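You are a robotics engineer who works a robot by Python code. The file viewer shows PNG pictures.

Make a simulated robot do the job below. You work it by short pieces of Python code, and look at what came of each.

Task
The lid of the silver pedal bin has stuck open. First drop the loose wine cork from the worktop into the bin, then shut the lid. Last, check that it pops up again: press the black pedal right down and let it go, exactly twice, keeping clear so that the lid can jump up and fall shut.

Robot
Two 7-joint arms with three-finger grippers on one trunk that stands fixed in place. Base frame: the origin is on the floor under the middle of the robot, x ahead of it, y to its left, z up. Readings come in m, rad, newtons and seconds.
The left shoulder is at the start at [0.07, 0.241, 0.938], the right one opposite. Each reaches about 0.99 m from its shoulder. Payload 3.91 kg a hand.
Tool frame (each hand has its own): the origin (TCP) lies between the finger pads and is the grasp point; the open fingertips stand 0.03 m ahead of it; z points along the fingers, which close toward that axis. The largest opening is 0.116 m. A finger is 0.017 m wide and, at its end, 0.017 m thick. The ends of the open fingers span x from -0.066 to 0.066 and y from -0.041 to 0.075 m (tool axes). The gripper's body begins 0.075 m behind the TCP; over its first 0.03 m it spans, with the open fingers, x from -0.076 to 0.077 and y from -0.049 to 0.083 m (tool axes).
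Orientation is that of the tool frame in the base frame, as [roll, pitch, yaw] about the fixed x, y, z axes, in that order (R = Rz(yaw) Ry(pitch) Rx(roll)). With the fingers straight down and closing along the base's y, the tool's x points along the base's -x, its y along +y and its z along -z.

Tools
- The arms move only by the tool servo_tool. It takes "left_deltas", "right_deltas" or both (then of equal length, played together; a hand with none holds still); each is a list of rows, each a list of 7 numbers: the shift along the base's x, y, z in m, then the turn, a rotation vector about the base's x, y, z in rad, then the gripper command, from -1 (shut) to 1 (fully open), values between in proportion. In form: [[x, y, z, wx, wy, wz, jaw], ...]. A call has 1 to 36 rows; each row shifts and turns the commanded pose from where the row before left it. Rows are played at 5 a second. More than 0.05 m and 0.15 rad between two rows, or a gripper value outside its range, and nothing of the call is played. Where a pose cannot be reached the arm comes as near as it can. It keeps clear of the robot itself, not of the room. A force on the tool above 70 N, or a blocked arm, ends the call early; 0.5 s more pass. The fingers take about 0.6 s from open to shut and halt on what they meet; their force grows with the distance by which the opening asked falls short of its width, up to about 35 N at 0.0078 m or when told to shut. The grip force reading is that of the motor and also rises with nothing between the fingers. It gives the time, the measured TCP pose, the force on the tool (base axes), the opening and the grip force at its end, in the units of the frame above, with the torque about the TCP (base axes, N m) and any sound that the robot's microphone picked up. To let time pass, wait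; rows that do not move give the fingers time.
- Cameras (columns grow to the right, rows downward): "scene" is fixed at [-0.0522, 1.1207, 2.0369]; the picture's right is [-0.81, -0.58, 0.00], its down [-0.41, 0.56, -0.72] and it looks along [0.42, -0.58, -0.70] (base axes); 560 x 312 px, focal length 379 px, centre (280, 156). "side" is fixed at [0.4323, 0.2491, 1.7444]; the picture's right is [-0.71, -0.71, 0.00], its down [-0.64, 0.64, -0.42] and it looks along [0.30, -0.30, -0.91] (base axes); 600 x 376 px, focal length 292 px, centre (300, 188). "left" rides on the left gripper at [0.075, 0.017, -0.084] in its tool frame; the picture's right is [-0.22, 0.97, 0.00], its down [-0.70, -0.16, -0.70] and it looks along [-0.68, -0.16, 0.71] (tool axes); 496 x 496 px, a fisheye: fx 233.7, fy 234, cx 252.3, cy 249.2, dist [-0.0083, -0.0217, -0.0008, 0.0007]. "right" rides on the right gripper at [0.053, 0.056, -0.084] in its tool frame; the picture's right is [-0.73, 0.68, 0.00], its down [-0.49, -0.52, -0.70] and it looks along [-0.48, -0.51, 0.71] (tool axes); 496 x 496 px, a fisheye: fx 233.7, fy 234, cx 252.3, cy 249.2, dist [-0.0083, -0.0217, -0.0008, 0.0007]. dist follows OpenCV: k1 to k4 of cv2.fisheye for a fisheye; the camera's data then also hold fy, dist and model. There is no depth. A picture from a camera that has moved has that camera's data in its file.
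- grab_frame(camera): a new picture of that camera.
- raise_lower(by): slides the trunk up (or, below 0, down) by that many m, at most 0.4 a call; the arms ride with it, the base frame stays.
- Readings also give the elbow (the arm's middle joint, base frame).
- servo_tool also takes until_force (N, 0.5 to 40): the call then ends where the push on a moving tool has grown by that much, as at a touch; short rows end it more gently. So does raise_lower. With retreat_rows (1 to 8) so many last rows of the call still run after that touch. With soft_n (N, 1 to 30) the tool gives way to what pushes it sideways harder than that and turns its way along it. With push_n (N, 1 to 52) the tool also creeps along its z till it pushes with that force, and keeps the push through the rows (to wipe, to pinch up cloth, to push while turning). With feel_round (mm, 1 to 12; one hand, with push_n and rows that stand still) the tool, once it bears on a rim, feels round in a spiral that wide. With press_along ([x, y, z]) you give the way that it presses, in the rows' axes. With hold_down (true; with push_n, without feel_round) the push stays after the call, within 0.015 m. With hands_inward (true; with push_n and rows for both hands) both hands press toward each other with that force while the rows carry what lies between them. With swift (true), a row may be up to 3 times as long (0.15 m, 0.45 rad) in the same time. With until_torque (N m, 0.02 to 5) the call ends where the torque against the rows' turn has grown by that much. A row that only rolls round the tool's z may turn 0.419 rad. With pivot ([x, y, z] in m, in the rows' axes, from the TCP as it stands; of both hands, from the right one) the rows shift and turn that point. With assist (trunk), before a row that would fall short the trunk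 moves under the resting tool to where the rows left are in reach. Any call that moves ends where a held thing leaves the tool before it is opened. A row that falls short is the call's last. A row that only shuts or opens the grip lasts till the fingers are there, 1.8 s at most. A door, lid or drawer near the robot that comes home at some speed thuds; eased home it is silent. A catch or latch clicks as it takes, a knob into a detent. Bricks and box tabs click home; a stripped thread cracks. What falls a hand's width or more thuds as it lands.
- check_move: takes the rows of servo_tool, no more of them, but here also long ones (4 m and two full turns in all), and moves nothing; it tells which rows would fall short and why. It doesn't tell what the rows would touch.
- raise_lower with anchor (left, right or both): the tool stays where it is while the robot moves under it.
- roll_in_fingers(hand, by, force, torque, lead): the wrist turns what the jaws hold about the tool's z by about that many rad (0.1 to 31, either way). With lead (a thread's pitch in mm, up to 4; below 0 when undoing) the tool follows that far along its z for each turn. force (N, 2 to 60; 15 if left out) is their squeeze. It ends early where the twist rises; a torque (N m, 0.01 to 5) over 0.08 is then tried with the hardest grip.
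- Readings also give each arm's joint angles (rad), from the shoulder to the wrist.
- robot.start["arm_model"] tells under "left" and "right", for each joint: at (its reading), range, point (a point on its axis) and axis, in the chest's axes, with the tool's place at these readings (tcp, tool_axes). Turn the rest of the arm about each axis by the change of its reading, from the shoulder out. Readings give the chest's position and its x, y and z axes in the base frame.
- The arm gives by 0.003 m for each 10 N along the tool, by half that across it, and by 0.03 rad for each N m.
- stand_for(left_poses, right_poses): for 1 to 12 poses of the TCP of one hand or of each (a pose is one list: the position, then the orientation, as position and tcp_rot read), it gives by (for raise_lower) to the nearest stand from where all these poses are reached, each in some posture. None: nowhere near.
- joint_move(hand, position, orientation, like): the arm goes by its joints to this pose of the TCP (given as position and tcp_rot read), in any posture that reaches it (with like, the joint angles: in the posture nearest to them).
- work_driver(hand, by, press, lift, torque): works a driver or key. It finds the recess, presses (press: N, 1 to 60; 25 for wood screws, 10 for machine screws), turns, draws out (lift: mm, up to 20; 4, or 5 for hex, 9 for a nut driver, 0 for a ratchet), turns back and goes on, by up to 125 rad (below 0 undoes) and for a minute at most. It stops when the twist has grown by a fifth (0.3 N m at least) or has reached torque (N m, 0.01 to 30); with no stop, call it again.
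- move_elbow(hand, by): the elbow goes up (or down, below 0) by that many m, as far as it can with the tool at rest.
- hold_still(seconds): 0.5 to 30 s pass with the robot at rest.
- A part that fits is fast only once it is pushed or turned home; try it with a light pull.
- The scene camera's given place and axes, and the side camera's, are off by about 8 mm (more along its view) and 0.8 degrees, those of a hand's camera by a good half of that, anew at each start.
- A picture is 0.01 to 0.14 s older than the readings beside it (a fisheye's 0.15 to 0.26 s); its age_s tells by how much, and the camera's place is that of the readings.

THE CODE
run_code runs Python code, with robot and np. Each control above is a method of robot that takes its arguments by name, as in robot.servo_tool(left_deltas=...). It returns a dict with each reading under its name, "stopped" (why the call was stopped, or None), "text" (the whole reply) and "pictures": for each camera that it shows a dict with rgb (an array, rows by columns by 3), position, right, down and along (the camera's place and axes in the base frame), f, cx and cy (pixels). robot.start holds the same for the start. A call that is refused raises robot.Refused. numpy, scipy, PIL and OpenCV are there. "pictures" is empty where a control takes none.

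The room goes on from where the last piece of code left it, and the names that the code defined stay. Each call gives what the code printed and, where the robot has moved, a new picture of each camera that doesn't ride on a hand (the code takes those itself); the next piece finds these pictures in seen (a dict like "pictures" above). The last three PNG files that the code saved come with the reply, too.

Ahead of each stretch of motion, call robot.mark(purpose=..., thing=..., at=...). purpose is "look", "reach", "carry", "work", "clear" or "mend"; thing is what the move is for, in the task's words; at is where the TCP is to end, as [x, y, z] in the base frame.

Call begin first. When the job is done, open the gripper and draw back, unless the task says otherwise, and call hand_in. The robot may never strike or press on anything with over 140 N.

Request:
begin()

```text
The code runs in /workdir/runs/start0.
time_s: 0.0
left_position: [0.5708, 0.4273, 1.2007]
left_tcp_rot: [3.14, 0.0, 3.141]
left_wrist_force: [-0.7, 0.0, -0.2]
left_torque: [0.01, -0.03, 0.0]
left_gripper_width: 0.116
left_finger_force: 0.0
left_joint angles: [2.787, 0.171, -0.25, 0.843, 0.88, -2.456, 0.632]
left_elbow: [0.2238, 0.311, 1.2683]
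right_position: [0.6529, -0.1859, 1.1838]
right_tcp_rot: [-3.141, -0.003, 3.141]
right_wrist_force: [-0.5, -0.5, 0.1]
right_torque: [0.01, 0.02, 0.0]
right_gripper_width: 0.1162
right_finger_force: 0.1
right_joint angles: [2.536, -0.01, 0.222, 0.557, 0.955, -2.623, 1.218]
right_elbow: [0.3071, -0.2287, 1.2248]
trunk travel left (down, up): [-0.475, 0.365]
chest position: [0.0042, 0.0018, 0.9379]
chest axes: [[1.0, 0.0, -0.004], [0.0, 1.0, -0.0007], [0.004, 0.0007, 1.0]]
at 0 s; pictures: scene, side
```

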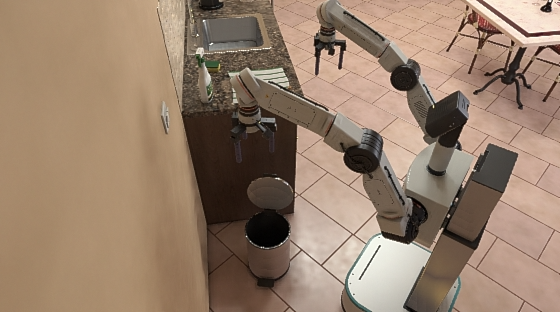

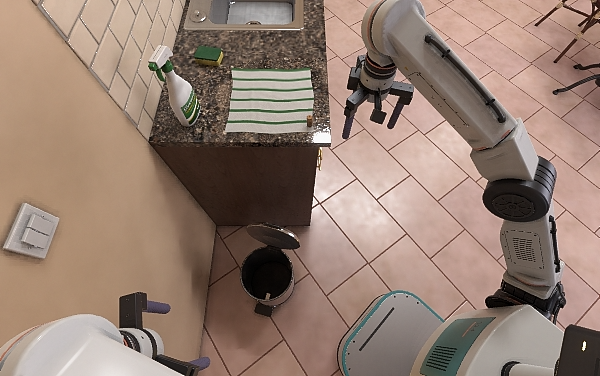

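```python
from PIL import Image
import cv2, json
print(robot.start.keys())
for k,v in robot.start.items():
    if k not in('pictures','text'): print(k, v)
P={}
for c in ['scene','side','left','right']:
    r=robot.grab_frame(camera=c)
    p=r['pictures'][c]; P[c]=p
    print(c,{k:v for k,v in p.items() if k!='rgb'})
def up(p,name,box=None,s=3):
    im=Image.fromarray(p['rgb'] if isinstance(p,dict) else p)
    if box: im=im.crop(box)
    im=im.resize((im.width*s,im.height*s),Image.LANCZOS); im.save(name)
up(P['side'],'side.png',s=3)
up(P['left'],'left.png',s=2)
up(P['right'],'right.png',s=2)
```

```text
dict_keys(['stopped', 'text', 'time_s', 'left_position', 'left_tcp_rot', 'left_wrist_force', 'left_torque', 'left_gripper_width', 'left_finger_force', 'left_joint angles', 'left_elbow', 'right_position', 'right_tcp_rot', 'right_wrist_force', 'right_torque', 'right_gripper_width', 'right_finger_force', 'right_joint angles', 'right_elbow', 'trunk travel left (down, up)', 'chest position', 'chest axes', 'pictures', 'arm_model'])
stopped None
time_s 0.0
left_position [0.5708, 0.4273, 1.2007]
left_tcp_rot [3.14, 0.0, 3.141]
left_wrist_force [-0.7, 0.0, -0.2]
left_torque [0.01, -0.03, 0.0]
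left_gripper_width 0.116
left_finger_force 0.0
left_joint angles [2.787, 0.171, -0.25, 0.843, 0.88, -2.456, 0.632]
left_elbow [0.2238, 0.311, 1.2683]
right_position [0.6529, -0.1859, 1.1838]
right_tcp_rot [-3.141, -0.003, 3.141]
right_wrist_force [-0.5, -0.5, 0.1]
right_torque [0.01, 0.02, 0.0]
right_gripper_width 0.1162
right_finger_force 0.1
right_joint angles [2.536, -0.01, 0.222, 0.557, 0.955, -2.623, 1.218]
right_elbow [0.3071, -0.2287, 1.2248]
trunk travel left (down, up) [-0.475, 0.365]
chest position [0.0042, 0.0018, 0.9379]
chest axes [[1.0, 0.0, -0.004], [0.0, 1.0, -0.0007], [0.004, 0.0007, 1.0]]
arm_model {'left': {'at': [2.78659, 0.17139, -0.24993, 0.84247, 0.87912, -2.45638, 0.63216], 'range': [[-1.15192, 2.96706], [-0.40143, 2.56563], [-2.56563, 2.56563], [0.03491, 2.51327], [-2.86234, 2.86234], [-2.86234, 2.86234], [-3.00197, 3.00197]], 'point': [[0.0662, 0.1644, 0.0008], [0.0662, 0.2403, 0.0008], [0.1038, 0.2591, 0.1036], [0.2207, 0.3111, 0.3312], [0.3211, 0.3467, 0.4039], [0.558, 0.425, 0.4935], [0.5585, 0.4251, 0.4385]], 'axis': [[0.0, -1.0, -0.0007], [-0.939, -0.0003, 0.3438], [-0.3388, -0.1698, -0.9254], [-0.2891, 0.9548, -0.0694], [-0.8937, -0.2952, -0.3379], [-0.5161, -0.6988, 0.4953], [-0.008, -0.0011, 1.0]], 'slides': [False, False, False, False, False, False, False], 'tcp': [0.5598, 0.4252, 0.2685], 'tool_axes': [[-1.0, 0.0007, -0.008], [0.0007, 1.0, 0.0011], [0.008, 0.0011, -1.0]]}, 'right': {'at': [2.53631, -0.00977, 0.22078, 0.55659, 0.95487, -2.6234, 1.21911], 'range': [[-1.15192, 2.96706], [-0.40143, 2.56563], [-2.56563, 2.56563], [0.03491, 2.51327], [-2.86234, 2.86234], [-2.86234, 2.86234], [-3.00197, 3.00197]], 'point': [[0.0662, -0.1658, 0.0005], [0.0662, -0.2417, 0.0005], [0.129, -0.2407, 0.092], [0.3017, -0.2311, 0.2877], [0.4021, -0.2216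, 0.368], [0.642, -0.1888, 0.4761], [0.6423, -0.1887, 0.4211]], 'axis': [[0.0, -1.0, -0.0007], [0.8246, 0.0004, -0.5657], [0.5656, 0.0092, 0.8246], [-0.1861, 0.9756, 0.1167], [0.9047, 0.1238, 0.4078], [0.8165, -0.2979, -0.4945], [0.0072, 0.0006, -1.0]], 'slides': [False, False, False, False, False, False, False], 'tcp': [0.6436, -0.1886, 0.2511], 'tool_axes': [[-1.0, -0.0002, -0.0071], [-0.0002, 1.0, 0.0006], [0.0072, 0.0006, -1.0]]}}
scene {'position': array([-0.0522,  1.1207,  2.0369]), 'right': array([-0.811, -0.585,  0.   ]), 'down': array([-0.4072,  0.5646, -0.718 ]), 'along': array([ 0.42  , -0.5823, -0.6961]), 'f': 379.2, 'cx': 280.0, 'cy': 156.0, 'age_s': 0.063}
side {'position': array([0.4323, 0.2491, 1.7444]), 'right': array([-0.7085, -0.7057,  0.    ]), 'down': array([-0.6391,  0.6417, -0.4239]), 'along': array([ 0.2991, -0.3003, -0.9057]), 'f': 292.4, 'cx': 300.0, 'cy': 188.0, 'age_s': 0.078}
left {'position': array([0.4954, 0.4448, 1.2842]), 'right': array([ 0.2239,  0.9746, -0.0027]), 'down': array([ 0.6955, -0.1579,  0.7009]), 'along': array([ 0.6827, -0.1588, -0.7133]), 'f': 233.7, 'cx': 252.3, 'cy': 249.2, 'fy': 234.0, 'dist': array([-0.0083, -0.0217, -0.0008,  0.0007]), 'model': 'fisheye', 'age_s': 0.223}
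right {'position': array([ 0.6003, -0.129 ,  1.2673]), 'right': array([ 0.7311,  0.6823, -0.0018]), 'down': array([ 0.4877, -0.5207,  0.7007]), 'along': array([ 0.4771, -0.5132, -0.7134]), 'f': 233.7, 'cx': 252.3, 'cy': 249.2, 'fy': 234.0, 'dist': array([-0.0083, -0.0217, -0.0008,  0.0007]), 'model': 'fisheye', 'age_s': 0.213}
at 0 s; pictures: side.png, left.png, right.png
```

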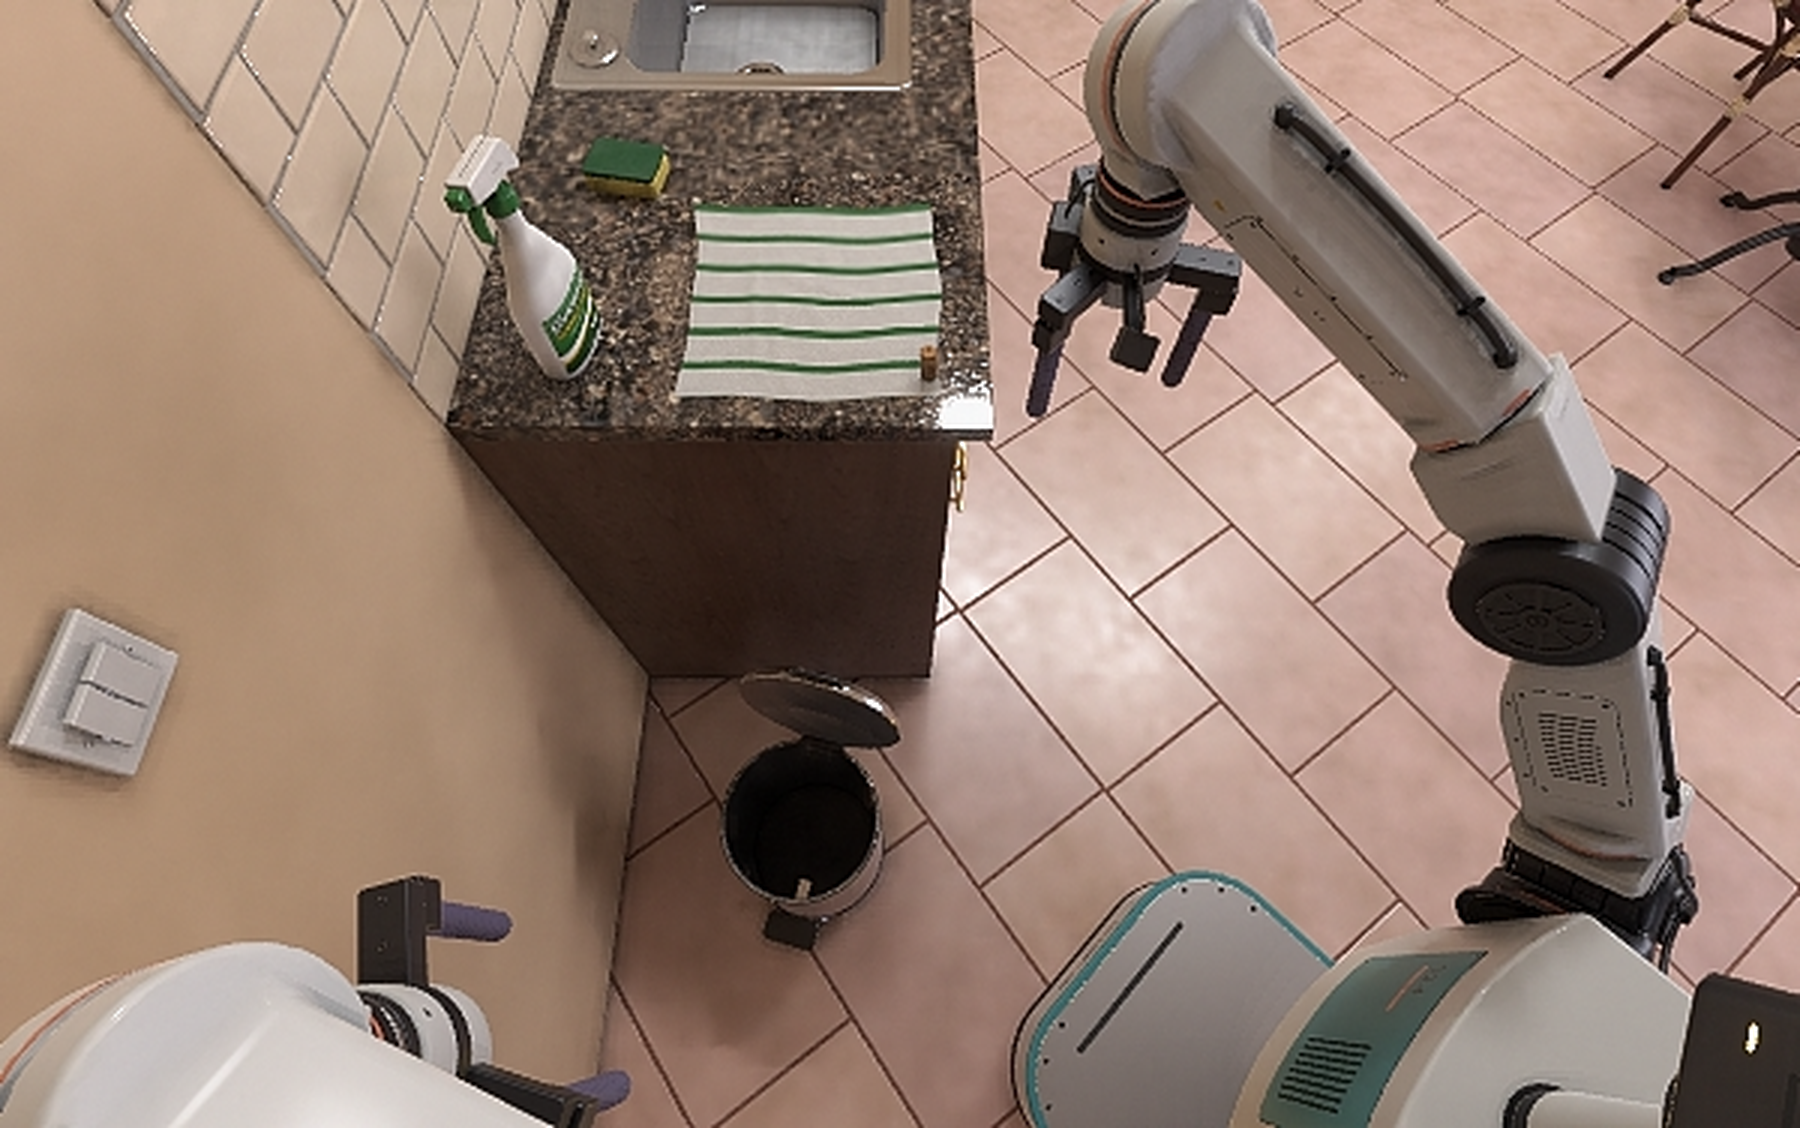

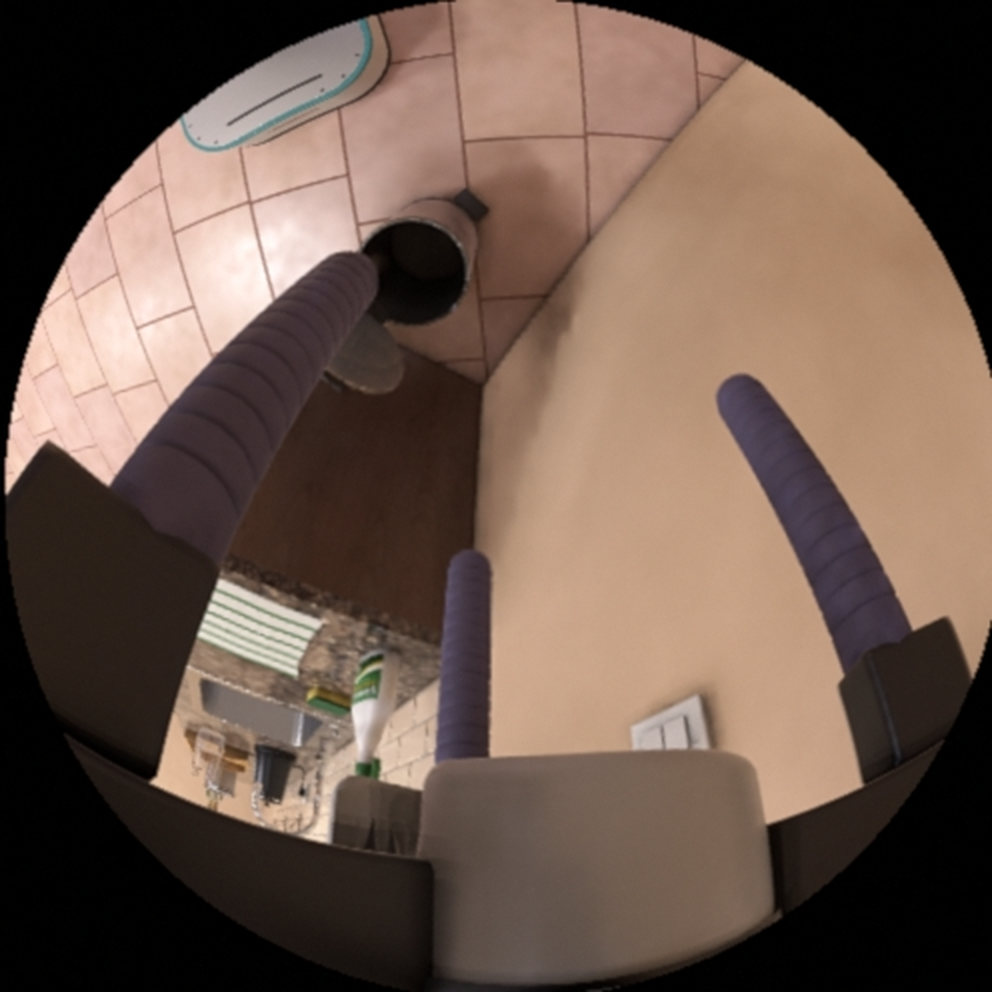

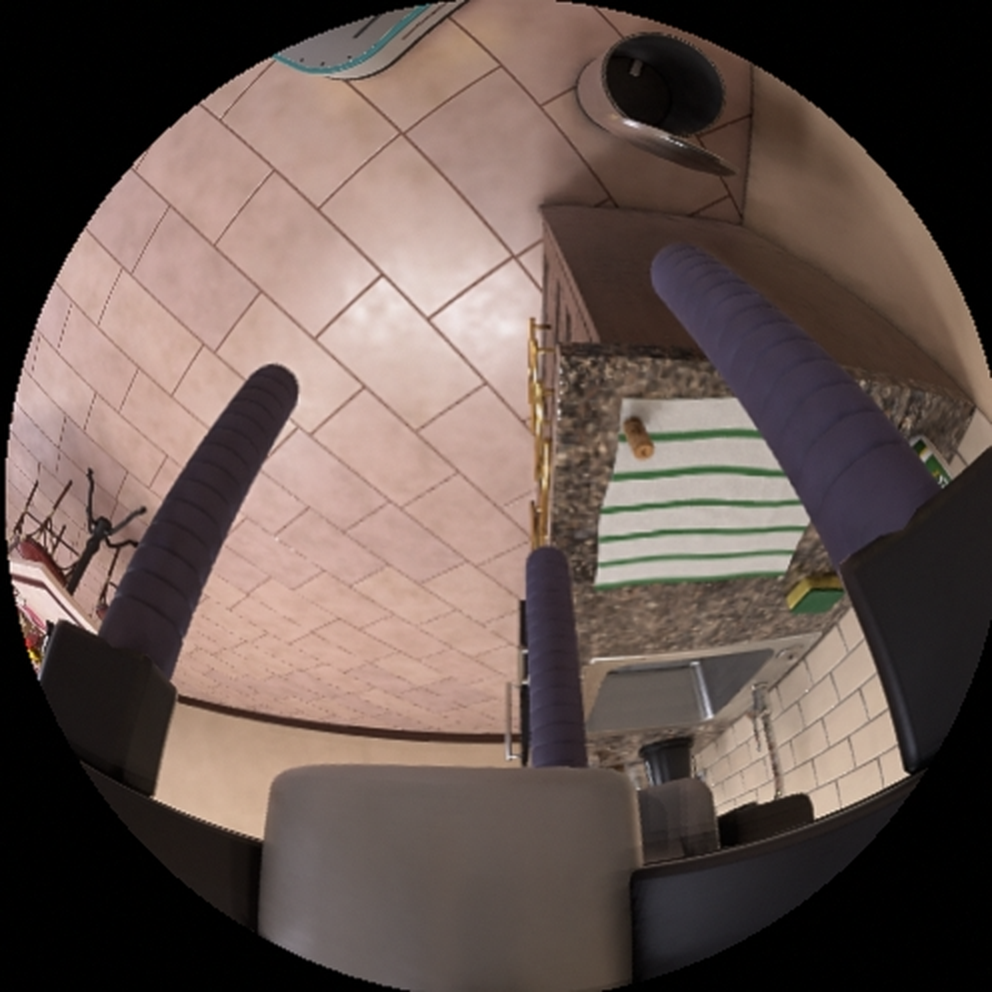

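```python
def ray(p,u,v):
    x=(u-p['cx'])/p['f']; y=(v-p['cy'])/p.get('fy',p['f'])
    if p.get('model')=='fisheye':
        td=np.hypot(x,y); k=p['dist']; t=td
        for _ in range(20):
            t=td/(1+k[0]*t**2+k[1]*t**4+k[2]*t**6+k[3]*t**8)
        s=np.sin(t)/max(td,1e-9)
        d=np.array([x*s,y*s,np.cos(t)])
    else: d=np.array([x,y,1.])
    d=d[0]*np.array(p['right'])+d[1]*np.array(p['down'])+d[2]*np.array(p['along'])
    return np.array(p['position']),d/np.linalg.norm(d)
def proj(p,X):
    X=np.atleast_2d(X)-np.array(p['position'])
    x=X@p['right']; y=X@p['down']; z=X@p['along']
    if p.get('model')=='fisheye':
        r=np.hypot(x,y); t=np.arctan2(r,z); k=p['dist']
        td=t*(1+k[0]*t**2+k[1]*t**4+k[2]*t**6+k[3]*t**8)
        a=x/r*td; b=y/r*td
    else: a=x/z;b=y/z
    return np.stack([p['cx']+p['f']*a,p['cy']+p.get('fy',p['f'])*b],-1)
def onz(p,u,v,z):
    o,d=ray(p,u,v); return o+d*(z-o[2])/d[2]
def tri(*obs):
    A=np.zeros((3,3));b=np.zeros(3);R=[]
    for p,u,v in obs:
        o,d=ray(p,u,v);M=np.eye(3)-np.outer(d,d);A+=M;b+=M@o;R.append((o,M))
    X=np.linalg.solve(A,b); return X.round(4),[round(float(np.linalg.norm(M@(X-o))),4) for o,M in R]
from PIL import ImageDraw
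def zoom(p,name,box,s=8,gamma=1.0,pts=None,grid=10):
    a=(p['rgb'] if isinstance(p,dict) else p)
    a=(255*(a/255.)**gamma).astype(np.uint8)
    im=Image.fromarray(a).crop(box); im=im.resize((im.width*s,im.height*s),Image.BICUBIC)
    d=ImageDraw.Draw(im)
    if grid:
        for u in range((box[0]//grid+1)*grid,box[2],grid):
            x=(u-box[0])*s; d.line([(x,0),(x,8)],fill='yellow'); d.text((x+2,8),str(u),fill='yellow')
        for v in range((box[1]//grid+1)*grid,box[3],grid):
            y=(v-box[1])*s; d.line([(0,y),(8,y)],fill='yellow'); d.text((10,y-5),str(v),fill='yellow')
    if pts is not None:
        for u,v in pts:
            x=(u-box[0])*s;y=(v-box[1])*s; d.ellipse([x-1.5,y-1.5,x+1.5,y+1.5],fill='cyan')
    im.save(name)
zoom(P['side'],'a.png',(220,210,320,330),s=9,gamma=0.7)
zoom(P['scene'],'b.png',(225,165,315,300),s=8,gamma=0.7)
zoom(P['left'],'c.png',(150,80,270,210),s=8,gamma=0.7)
```

```text
at 0 s; pictures: a.png, b.png, c.png
```

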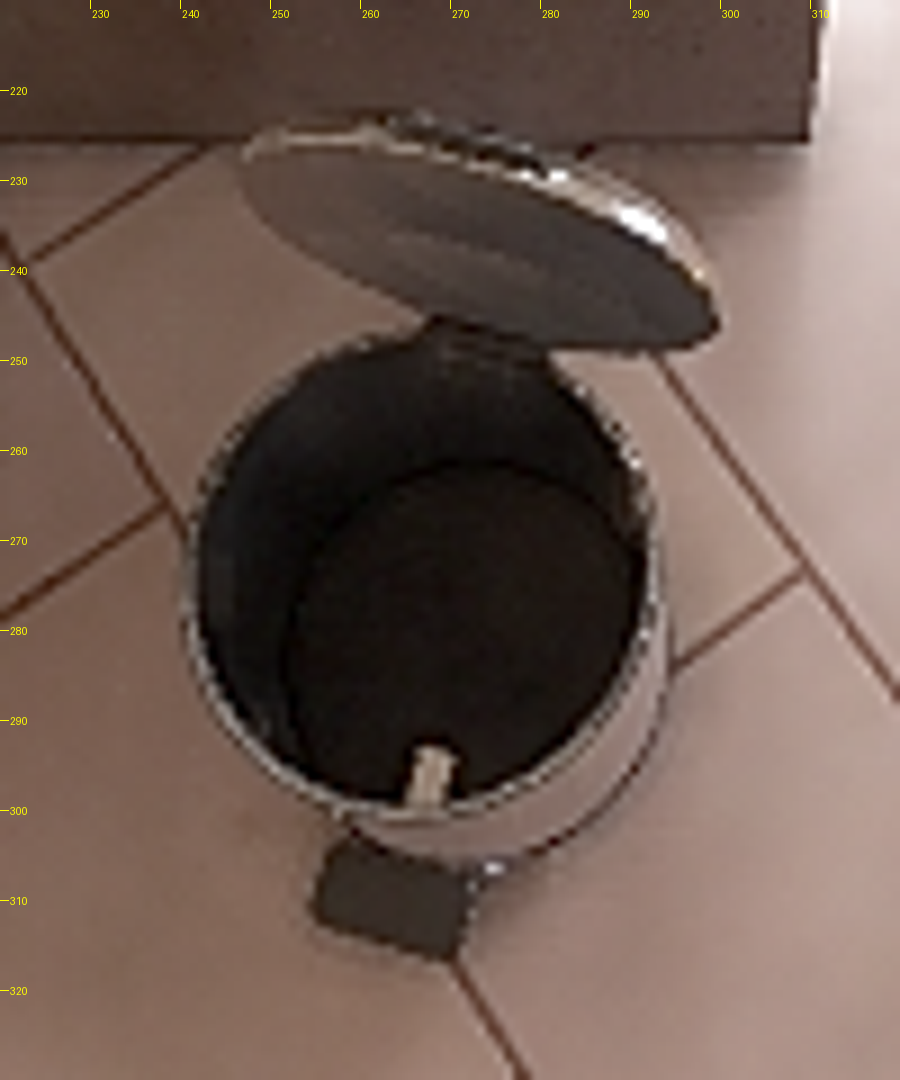

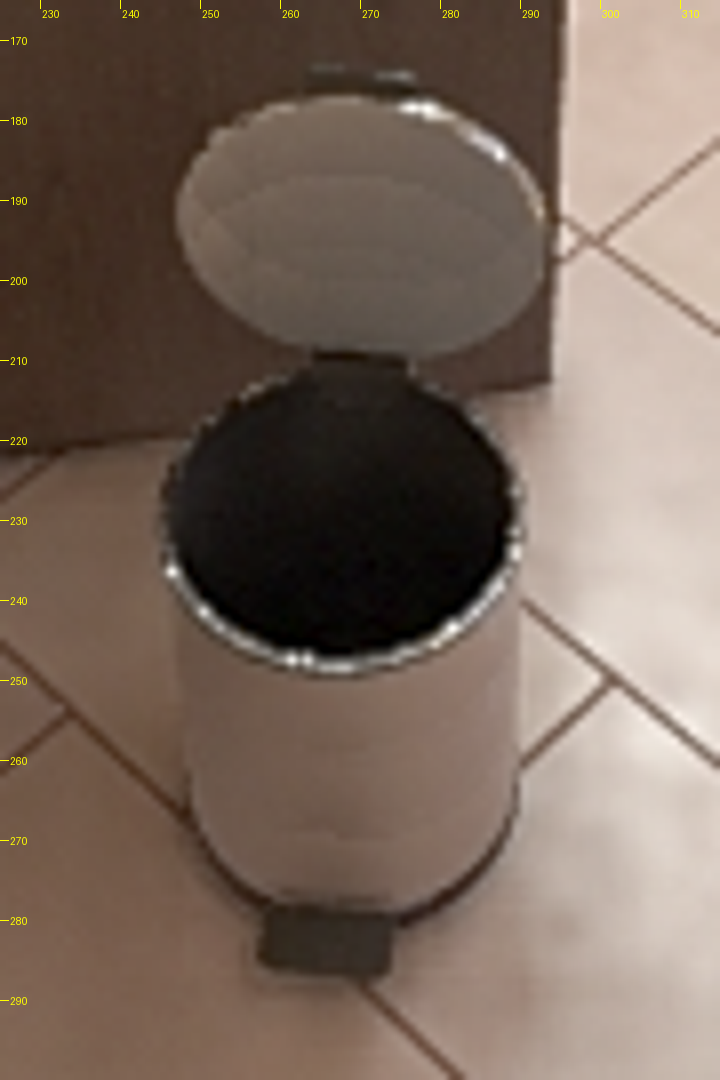

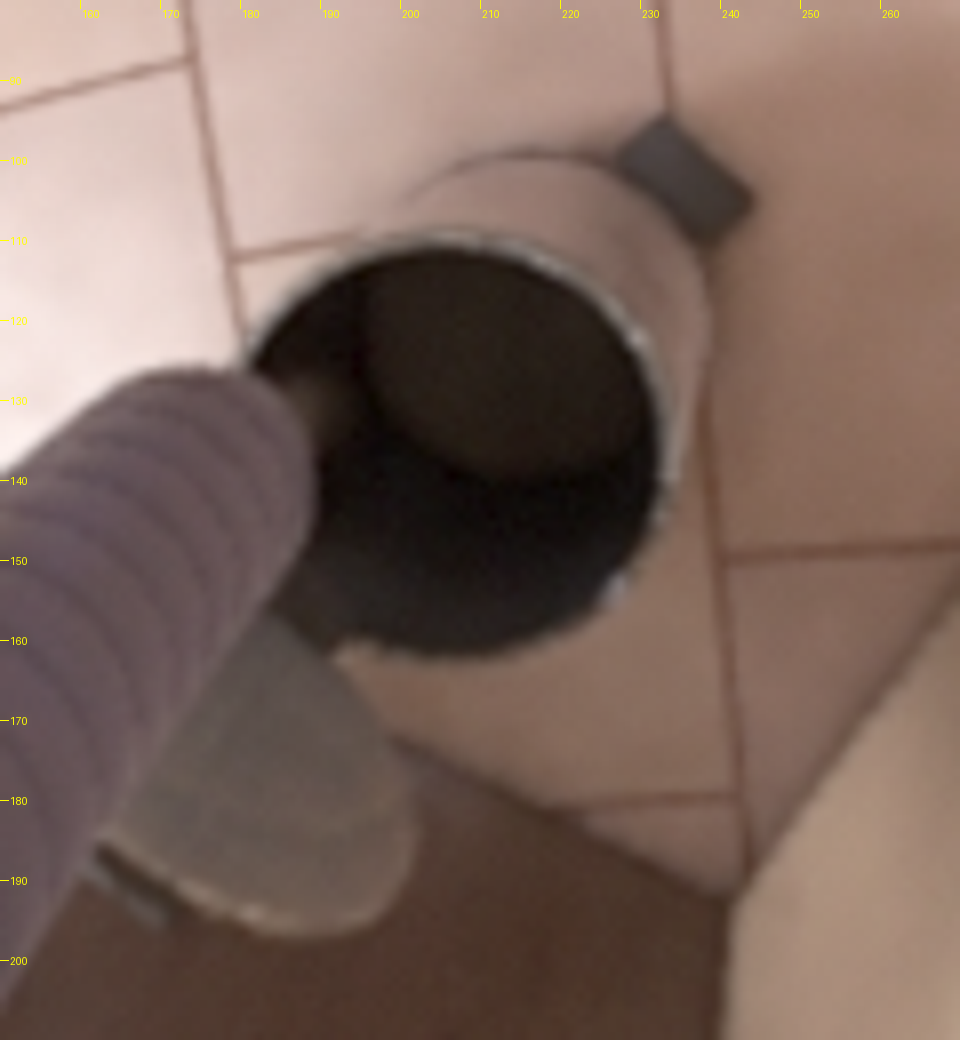

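```python
zoom(P['right'],'a.png',(275,5,385,115),s=9,gamma=0.7)
zoom(P['right'],'b.png',(270,160,370,260),s=9,gamma=0.9)
zoom(P['side'],'c.png',(270,90,350,160),s=11,gamma=0.9)
```

```text
at 0 s; pictures: a.png, b.png, c.png
```

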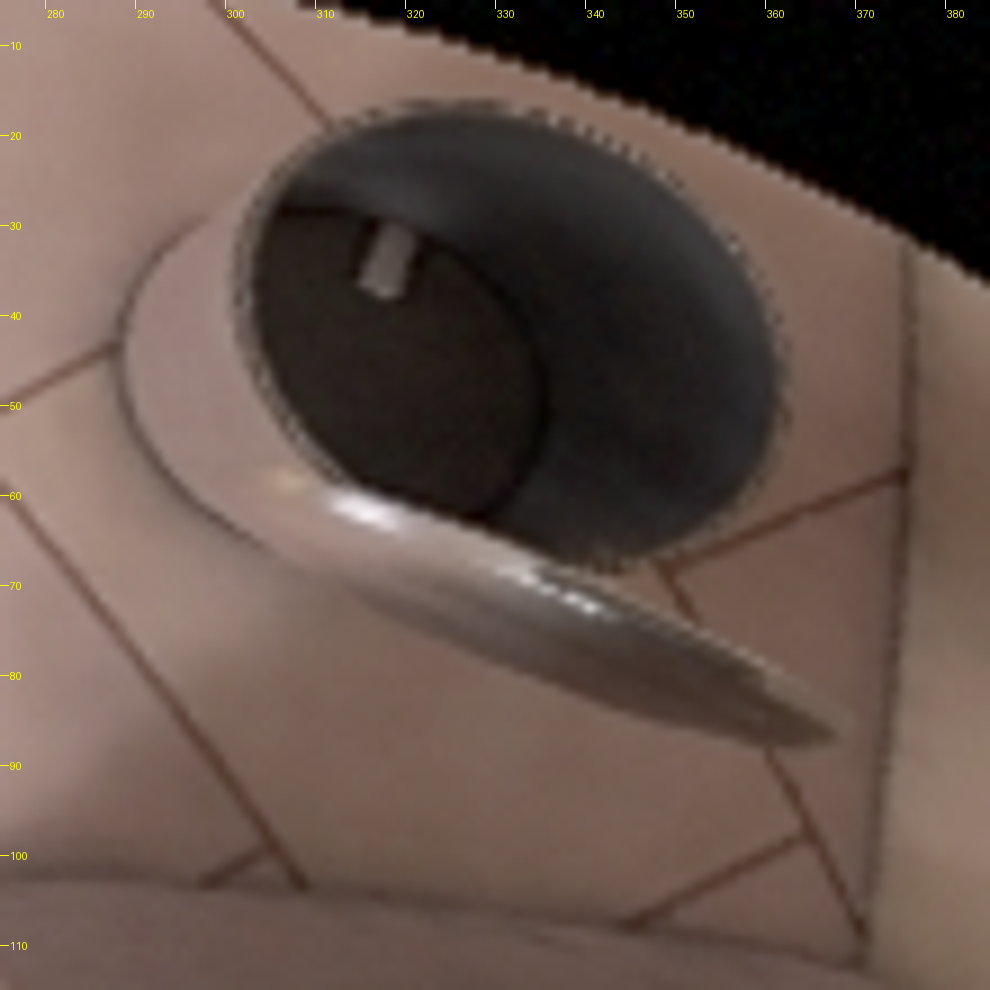

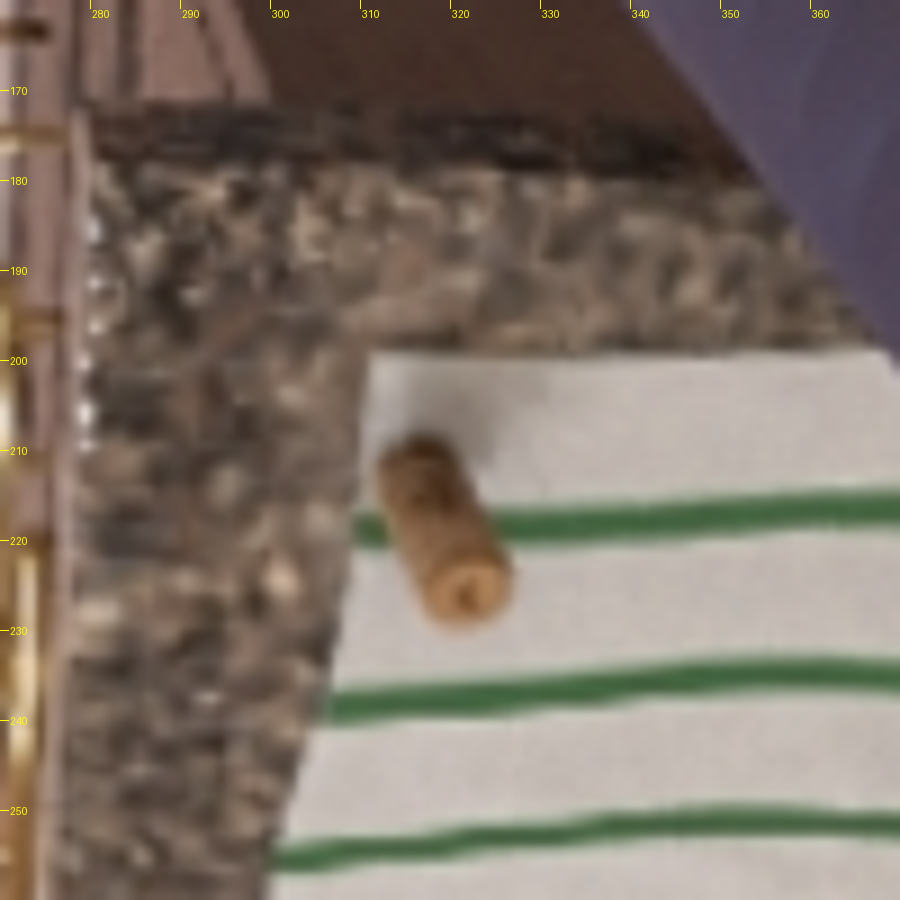

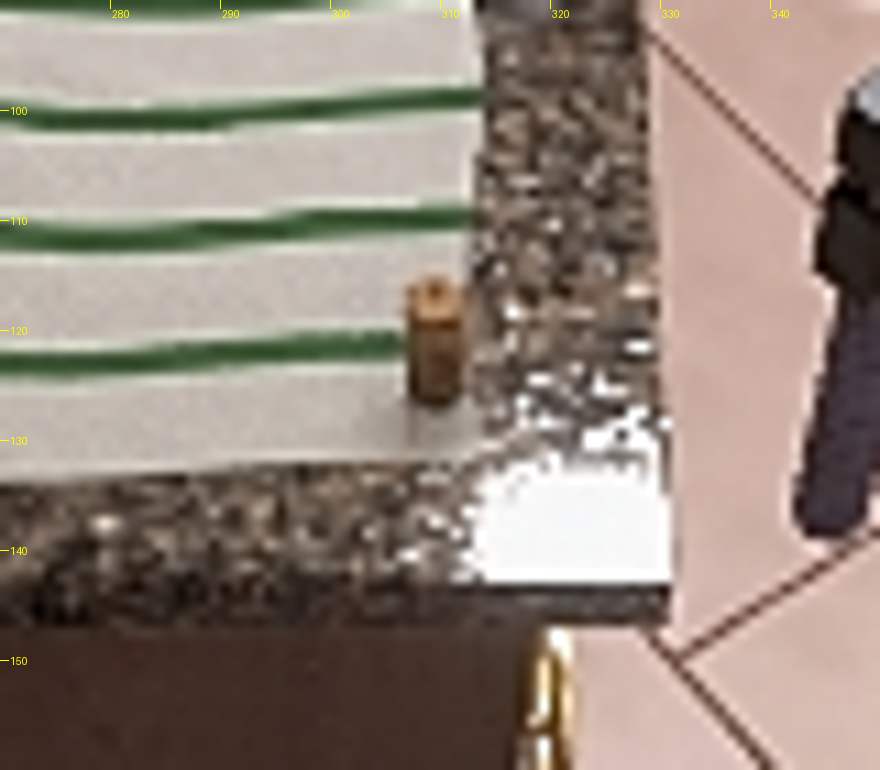

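```python
S,C,L,R=P['side'],P['scene'],P['left'],P['right']
print('cork top',tri((S,309.5,117.3),(R,321.8,225.8)))
print('cork bot',tri((S,309.5,124.5),(R,316.5,212.8)))
print('counter corner',tri((S,330.8,143),(R,279.8,178)))
print('cloth corner',tri((S,313,131.5),(R,311,199)))
print('pedal corners',tri((S,254.3,312),(C,257,286.2),(L,244.5,105)), tri((S,270.3,317),(C,273.7,287.2),(L,233,94.3)))
print('pedal back',tri((S,257.5,303),(C,258,278.3),(L,238.5,111)), tri((S,273,307.5),(C,274.3,279),(L,227,100)))
print('rim c',tri((S,266.5,273.8),(C,267.7,229.5),(L,206,135.5),(R,331.5,42.5)))
print('wall corner floor',tri((S,216.7,225.7),(L,241.5,192.3),(R,371,112)))
print('cab corner floor',tri((S,310,225.5),(C,294,212.5),(R,270.5,103.5)))
for uv in [(216.7,225.7),(203,330),(310,225.5)]: print(onz(S,*uv,0))
zoom(S,'a.png',(190,170,420,376),s=5,gamma=0.9,grid=20)
zoom(C,'b.png',(190,140,420,312),s=5,gamma=0.9,grid=20)
zoom(L,'c.png',(60,0,390,220),s=4,gamma=0.9,grid=20)
```

```text
cork top (array([ 0.8618, -0.228 ,  0.948 ]), [0.0029, 0.0029])
cork bot (array([ 0.8624, -0.2299,  0.9059]), [0.0028, 0.0028])
counter corner (array([ 0.766 , -0.2368,  0.884 ]), [0.0031, 0.0031])
cloth corner (array([ 0.8368, -0.2214,  0.8962]), [0.0018, 0.0018])
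pedal corners (array([0.6602, 0.3683, 0.0284]), [0.0135, 0.01, 0.0207]) (array([0.5818, 0.3236, 0.034 ]), [0.0147, 0.0136, 0.024])
pedal back (array([0.6837, 0.3282, 0.0307]), [0.0133, 0.0093, 0.021]) (array([0.6056, 0.284 , 0.0384]), [0.0127, 0.0123, 0.0218])
rim c (array([0.7086, 0.1934, 0.3211]), [0.016, 0.0079, 0.0152, 0.0062])
wall corner floor (array([1.1988, 0.2104, 0.0079]), [0.0125, 0.0132, 0.0075])
cab corner floor (array([ 0.7912, -0.2023, -0.0145]), [0.009, 0.0048, 0.0082])
[1.19253946 0.21909056 0.        ]
[0.78346123 0.63427457 0.        ]
[ 0.78280187 -0.19085413  0.        ]
at 0 s; pictures: a.png, b.png, c.png
```

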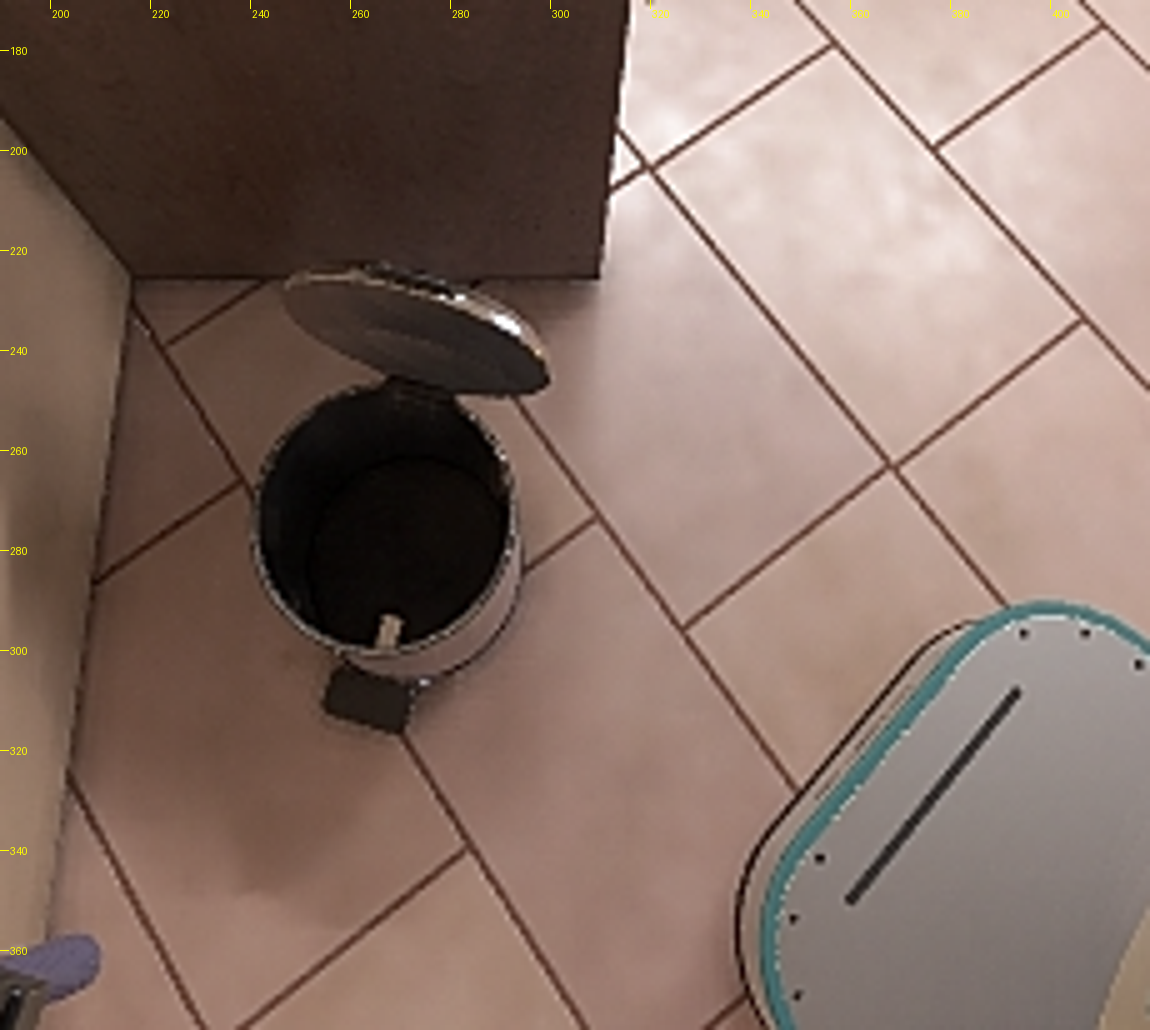

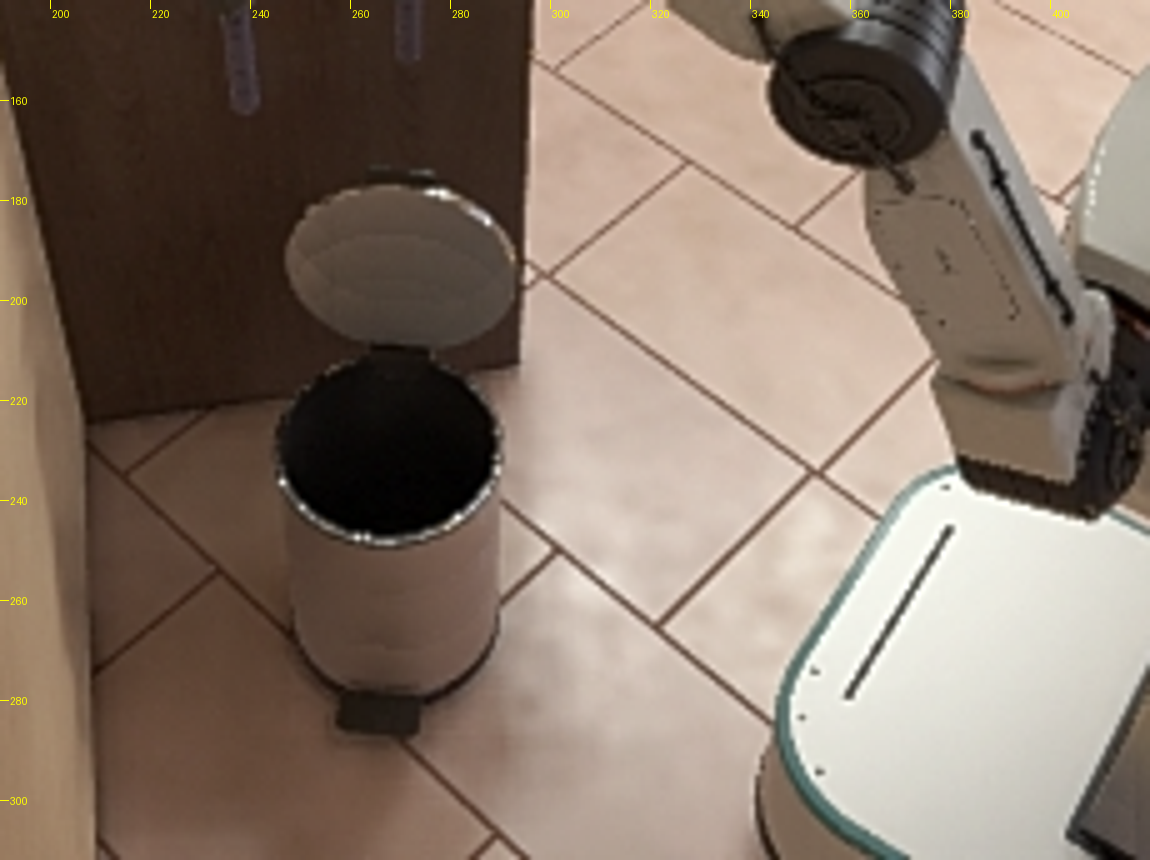

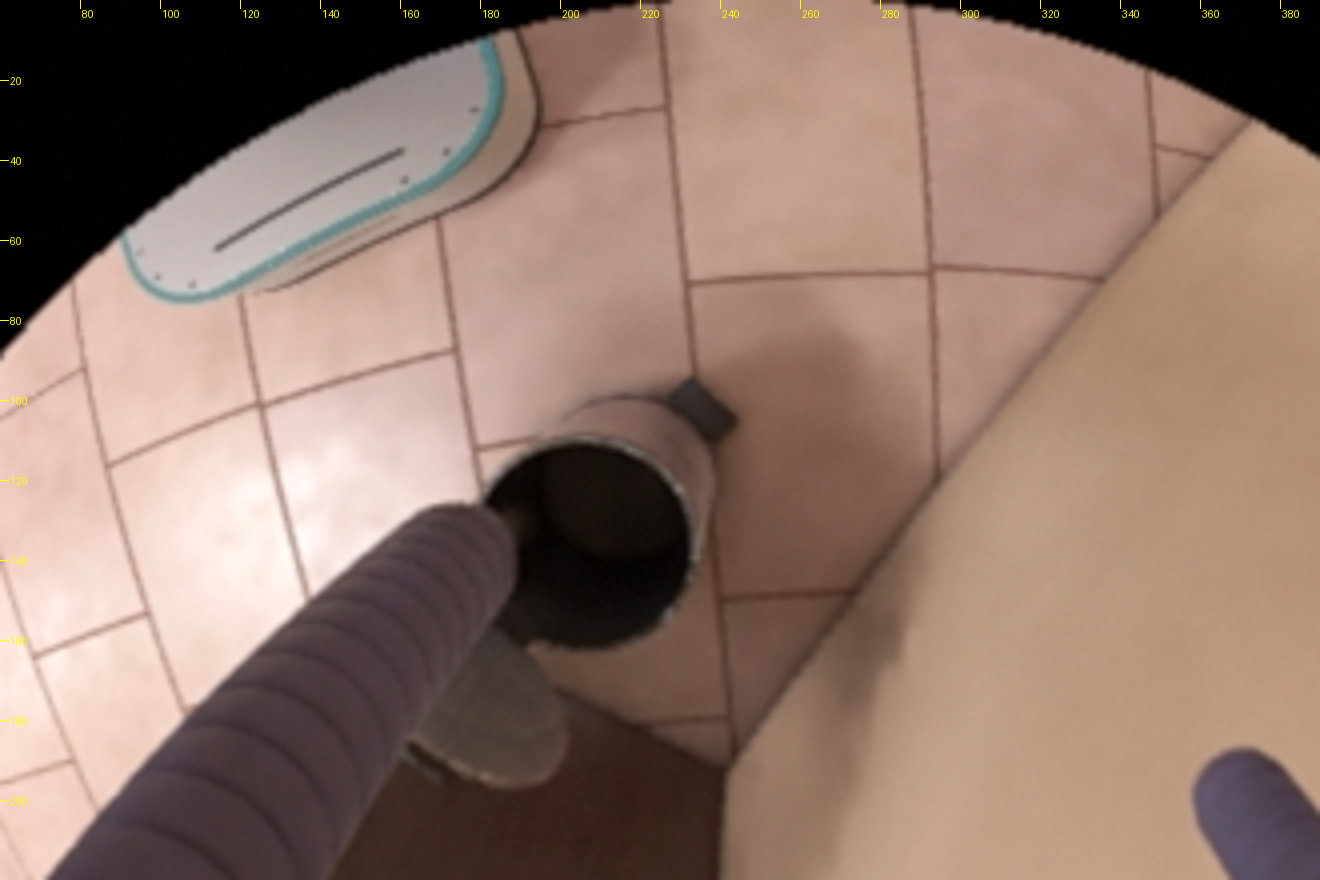

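```python
zoom(R,'a.png',(90,0,390,200),s=4,gamma=0.9,grid=20)
zoom(C,'b.png',(190,0,400,180),s=6,gamma=0.8,grid=20)
zoom(S,'c.png',(320,30,440,160),s=8,gamma=0.9,grid=10)
```

```text
at 0 s; pictures: a.png, b.png, c.png
```

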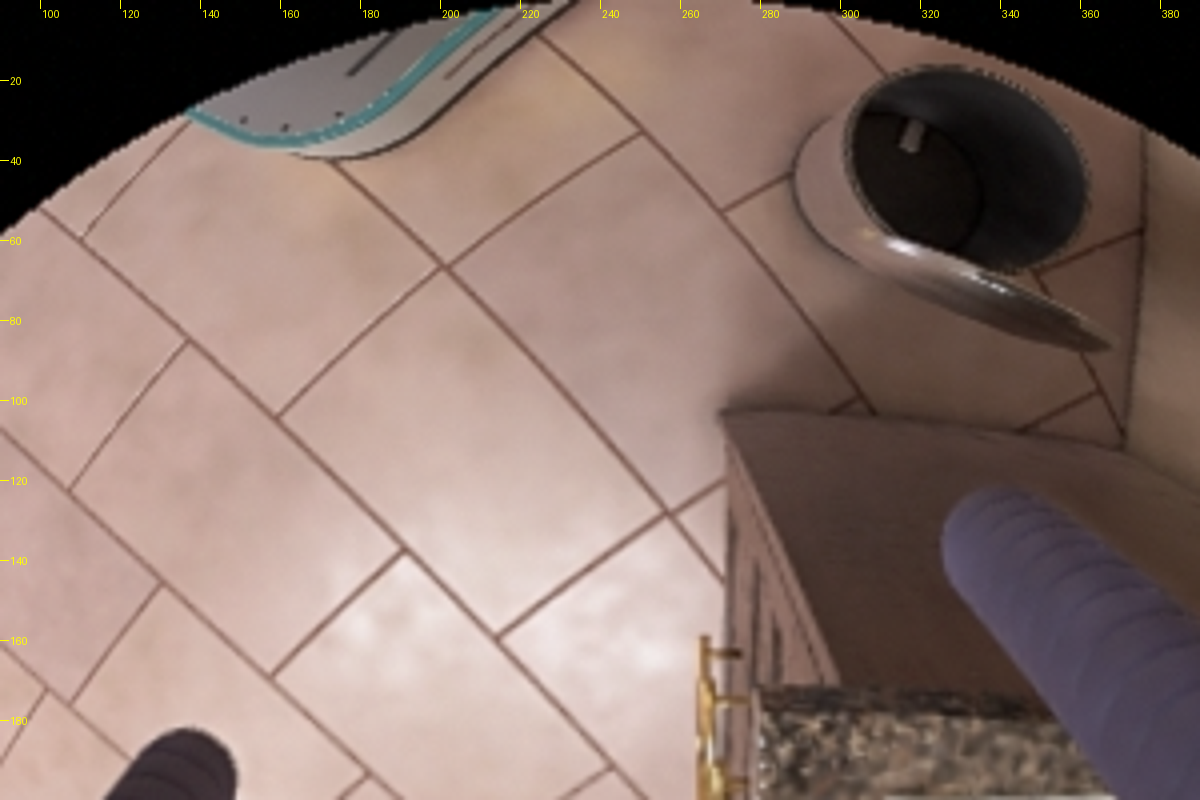

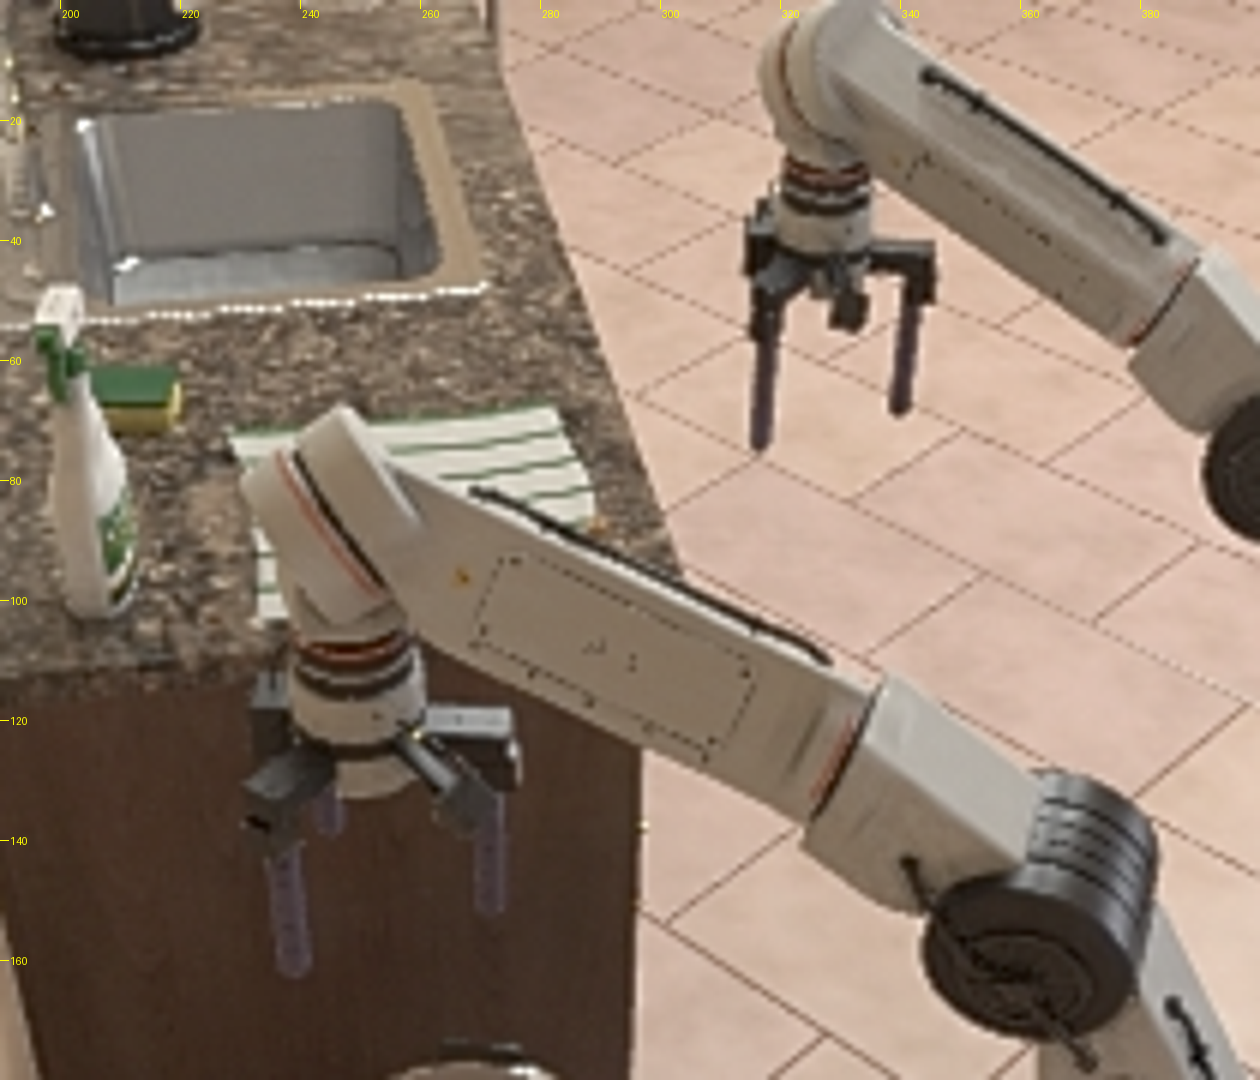

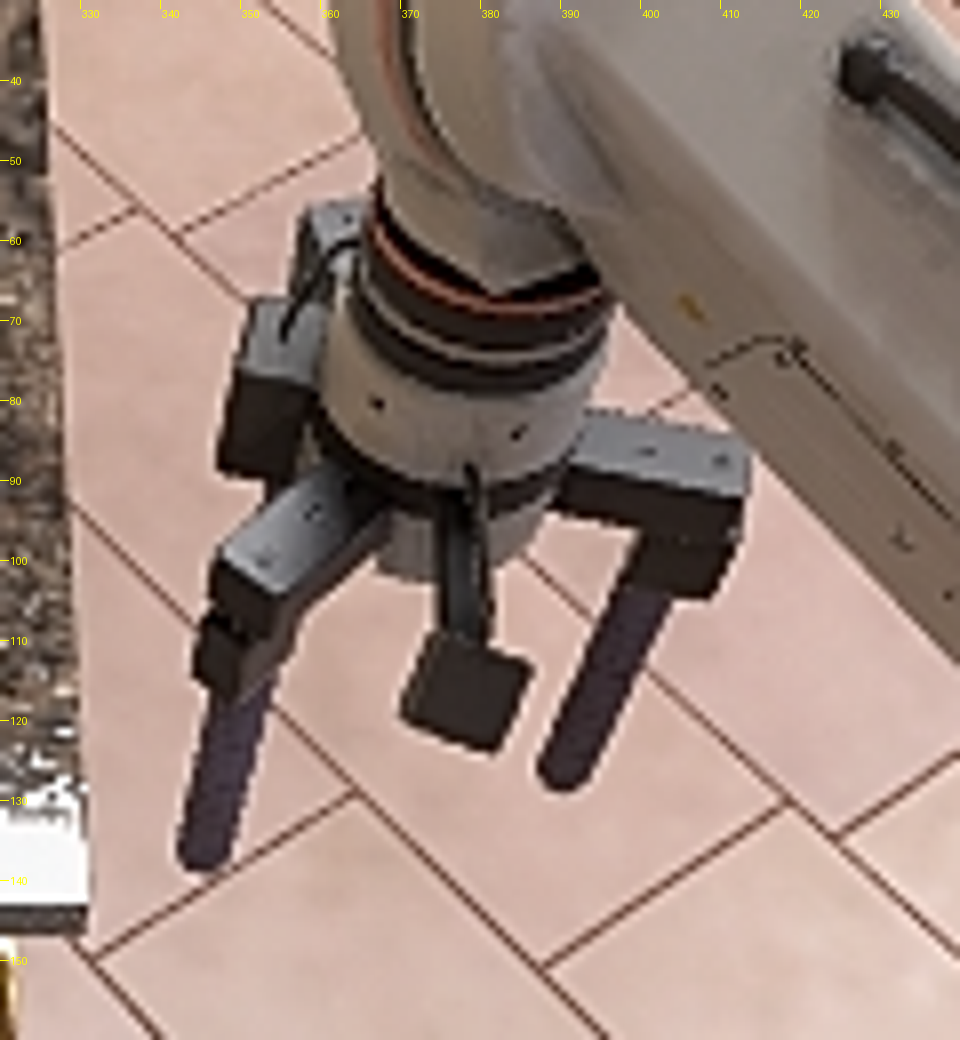

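```python
from scipy.spatial.transform import Rotation as Rot
from scipy.optimize import least_squares
def RT(rpy): return Rot.from_euler('xyz',rpy).as_matrix()
st=robot.start
fr=0.0665
def tips(pos,rpy,w=0.116):
    r=w/2+0.0085
    T=np.array([[0,r,0.0215],[r*0.866,-r/2,0.0215],[-r*0.866,-r/2,0.0215]])
    return np.array(pos)+T@RT(rpy).T
TL=tips(st['left_position'],st['left_tcp_rot']);TR=tips(st['right_position'],st['right_tcp_rot'])
for n,p in P.items(): print(n,proj(p,TL).round(1).tolist(),proj(p,TR).round(1).tolist())
zoom(L,'a.png',(130,100,420,320),s=4,gamma=0.7,grid=20,pts=proj(L,TL))
zoom(R,'b.png',(100,100,390,320),s=4,gamma=0.7,grid=20,pts=proj(R,TR))
zoom(S,'c.png',(110,280,230,376),s=8,gamma=0.7,grid=10,pts=proj(S,TL))
```

```text
scene [[237.1, 158.5], [269.9, 148.6], [243.2, 135.2]] [[315.8, 72.3], [339.1, 66.4], [316.7, 58.6]]
side [[134.9, 375.8], [205.2, 354.8], [166.2, 303.0]] [[343.1, 133.7], [387.8, 123.5], [351.9, 97.9]]
left [[367.2, 198.2], [157.3, 137.0], [226.5, 284.9]] [[16.2, 301.2], [-6.1, 286.1], [20.5, 314.7]]
right [[501.5, 1.7], [470.3, -31.0], [514.8, 26.1]] [[347.5, 137.5], [137.4, 197.9], [277.7, 285.1]]
at 0 s; pictures: a.png, b.png, c.png
```

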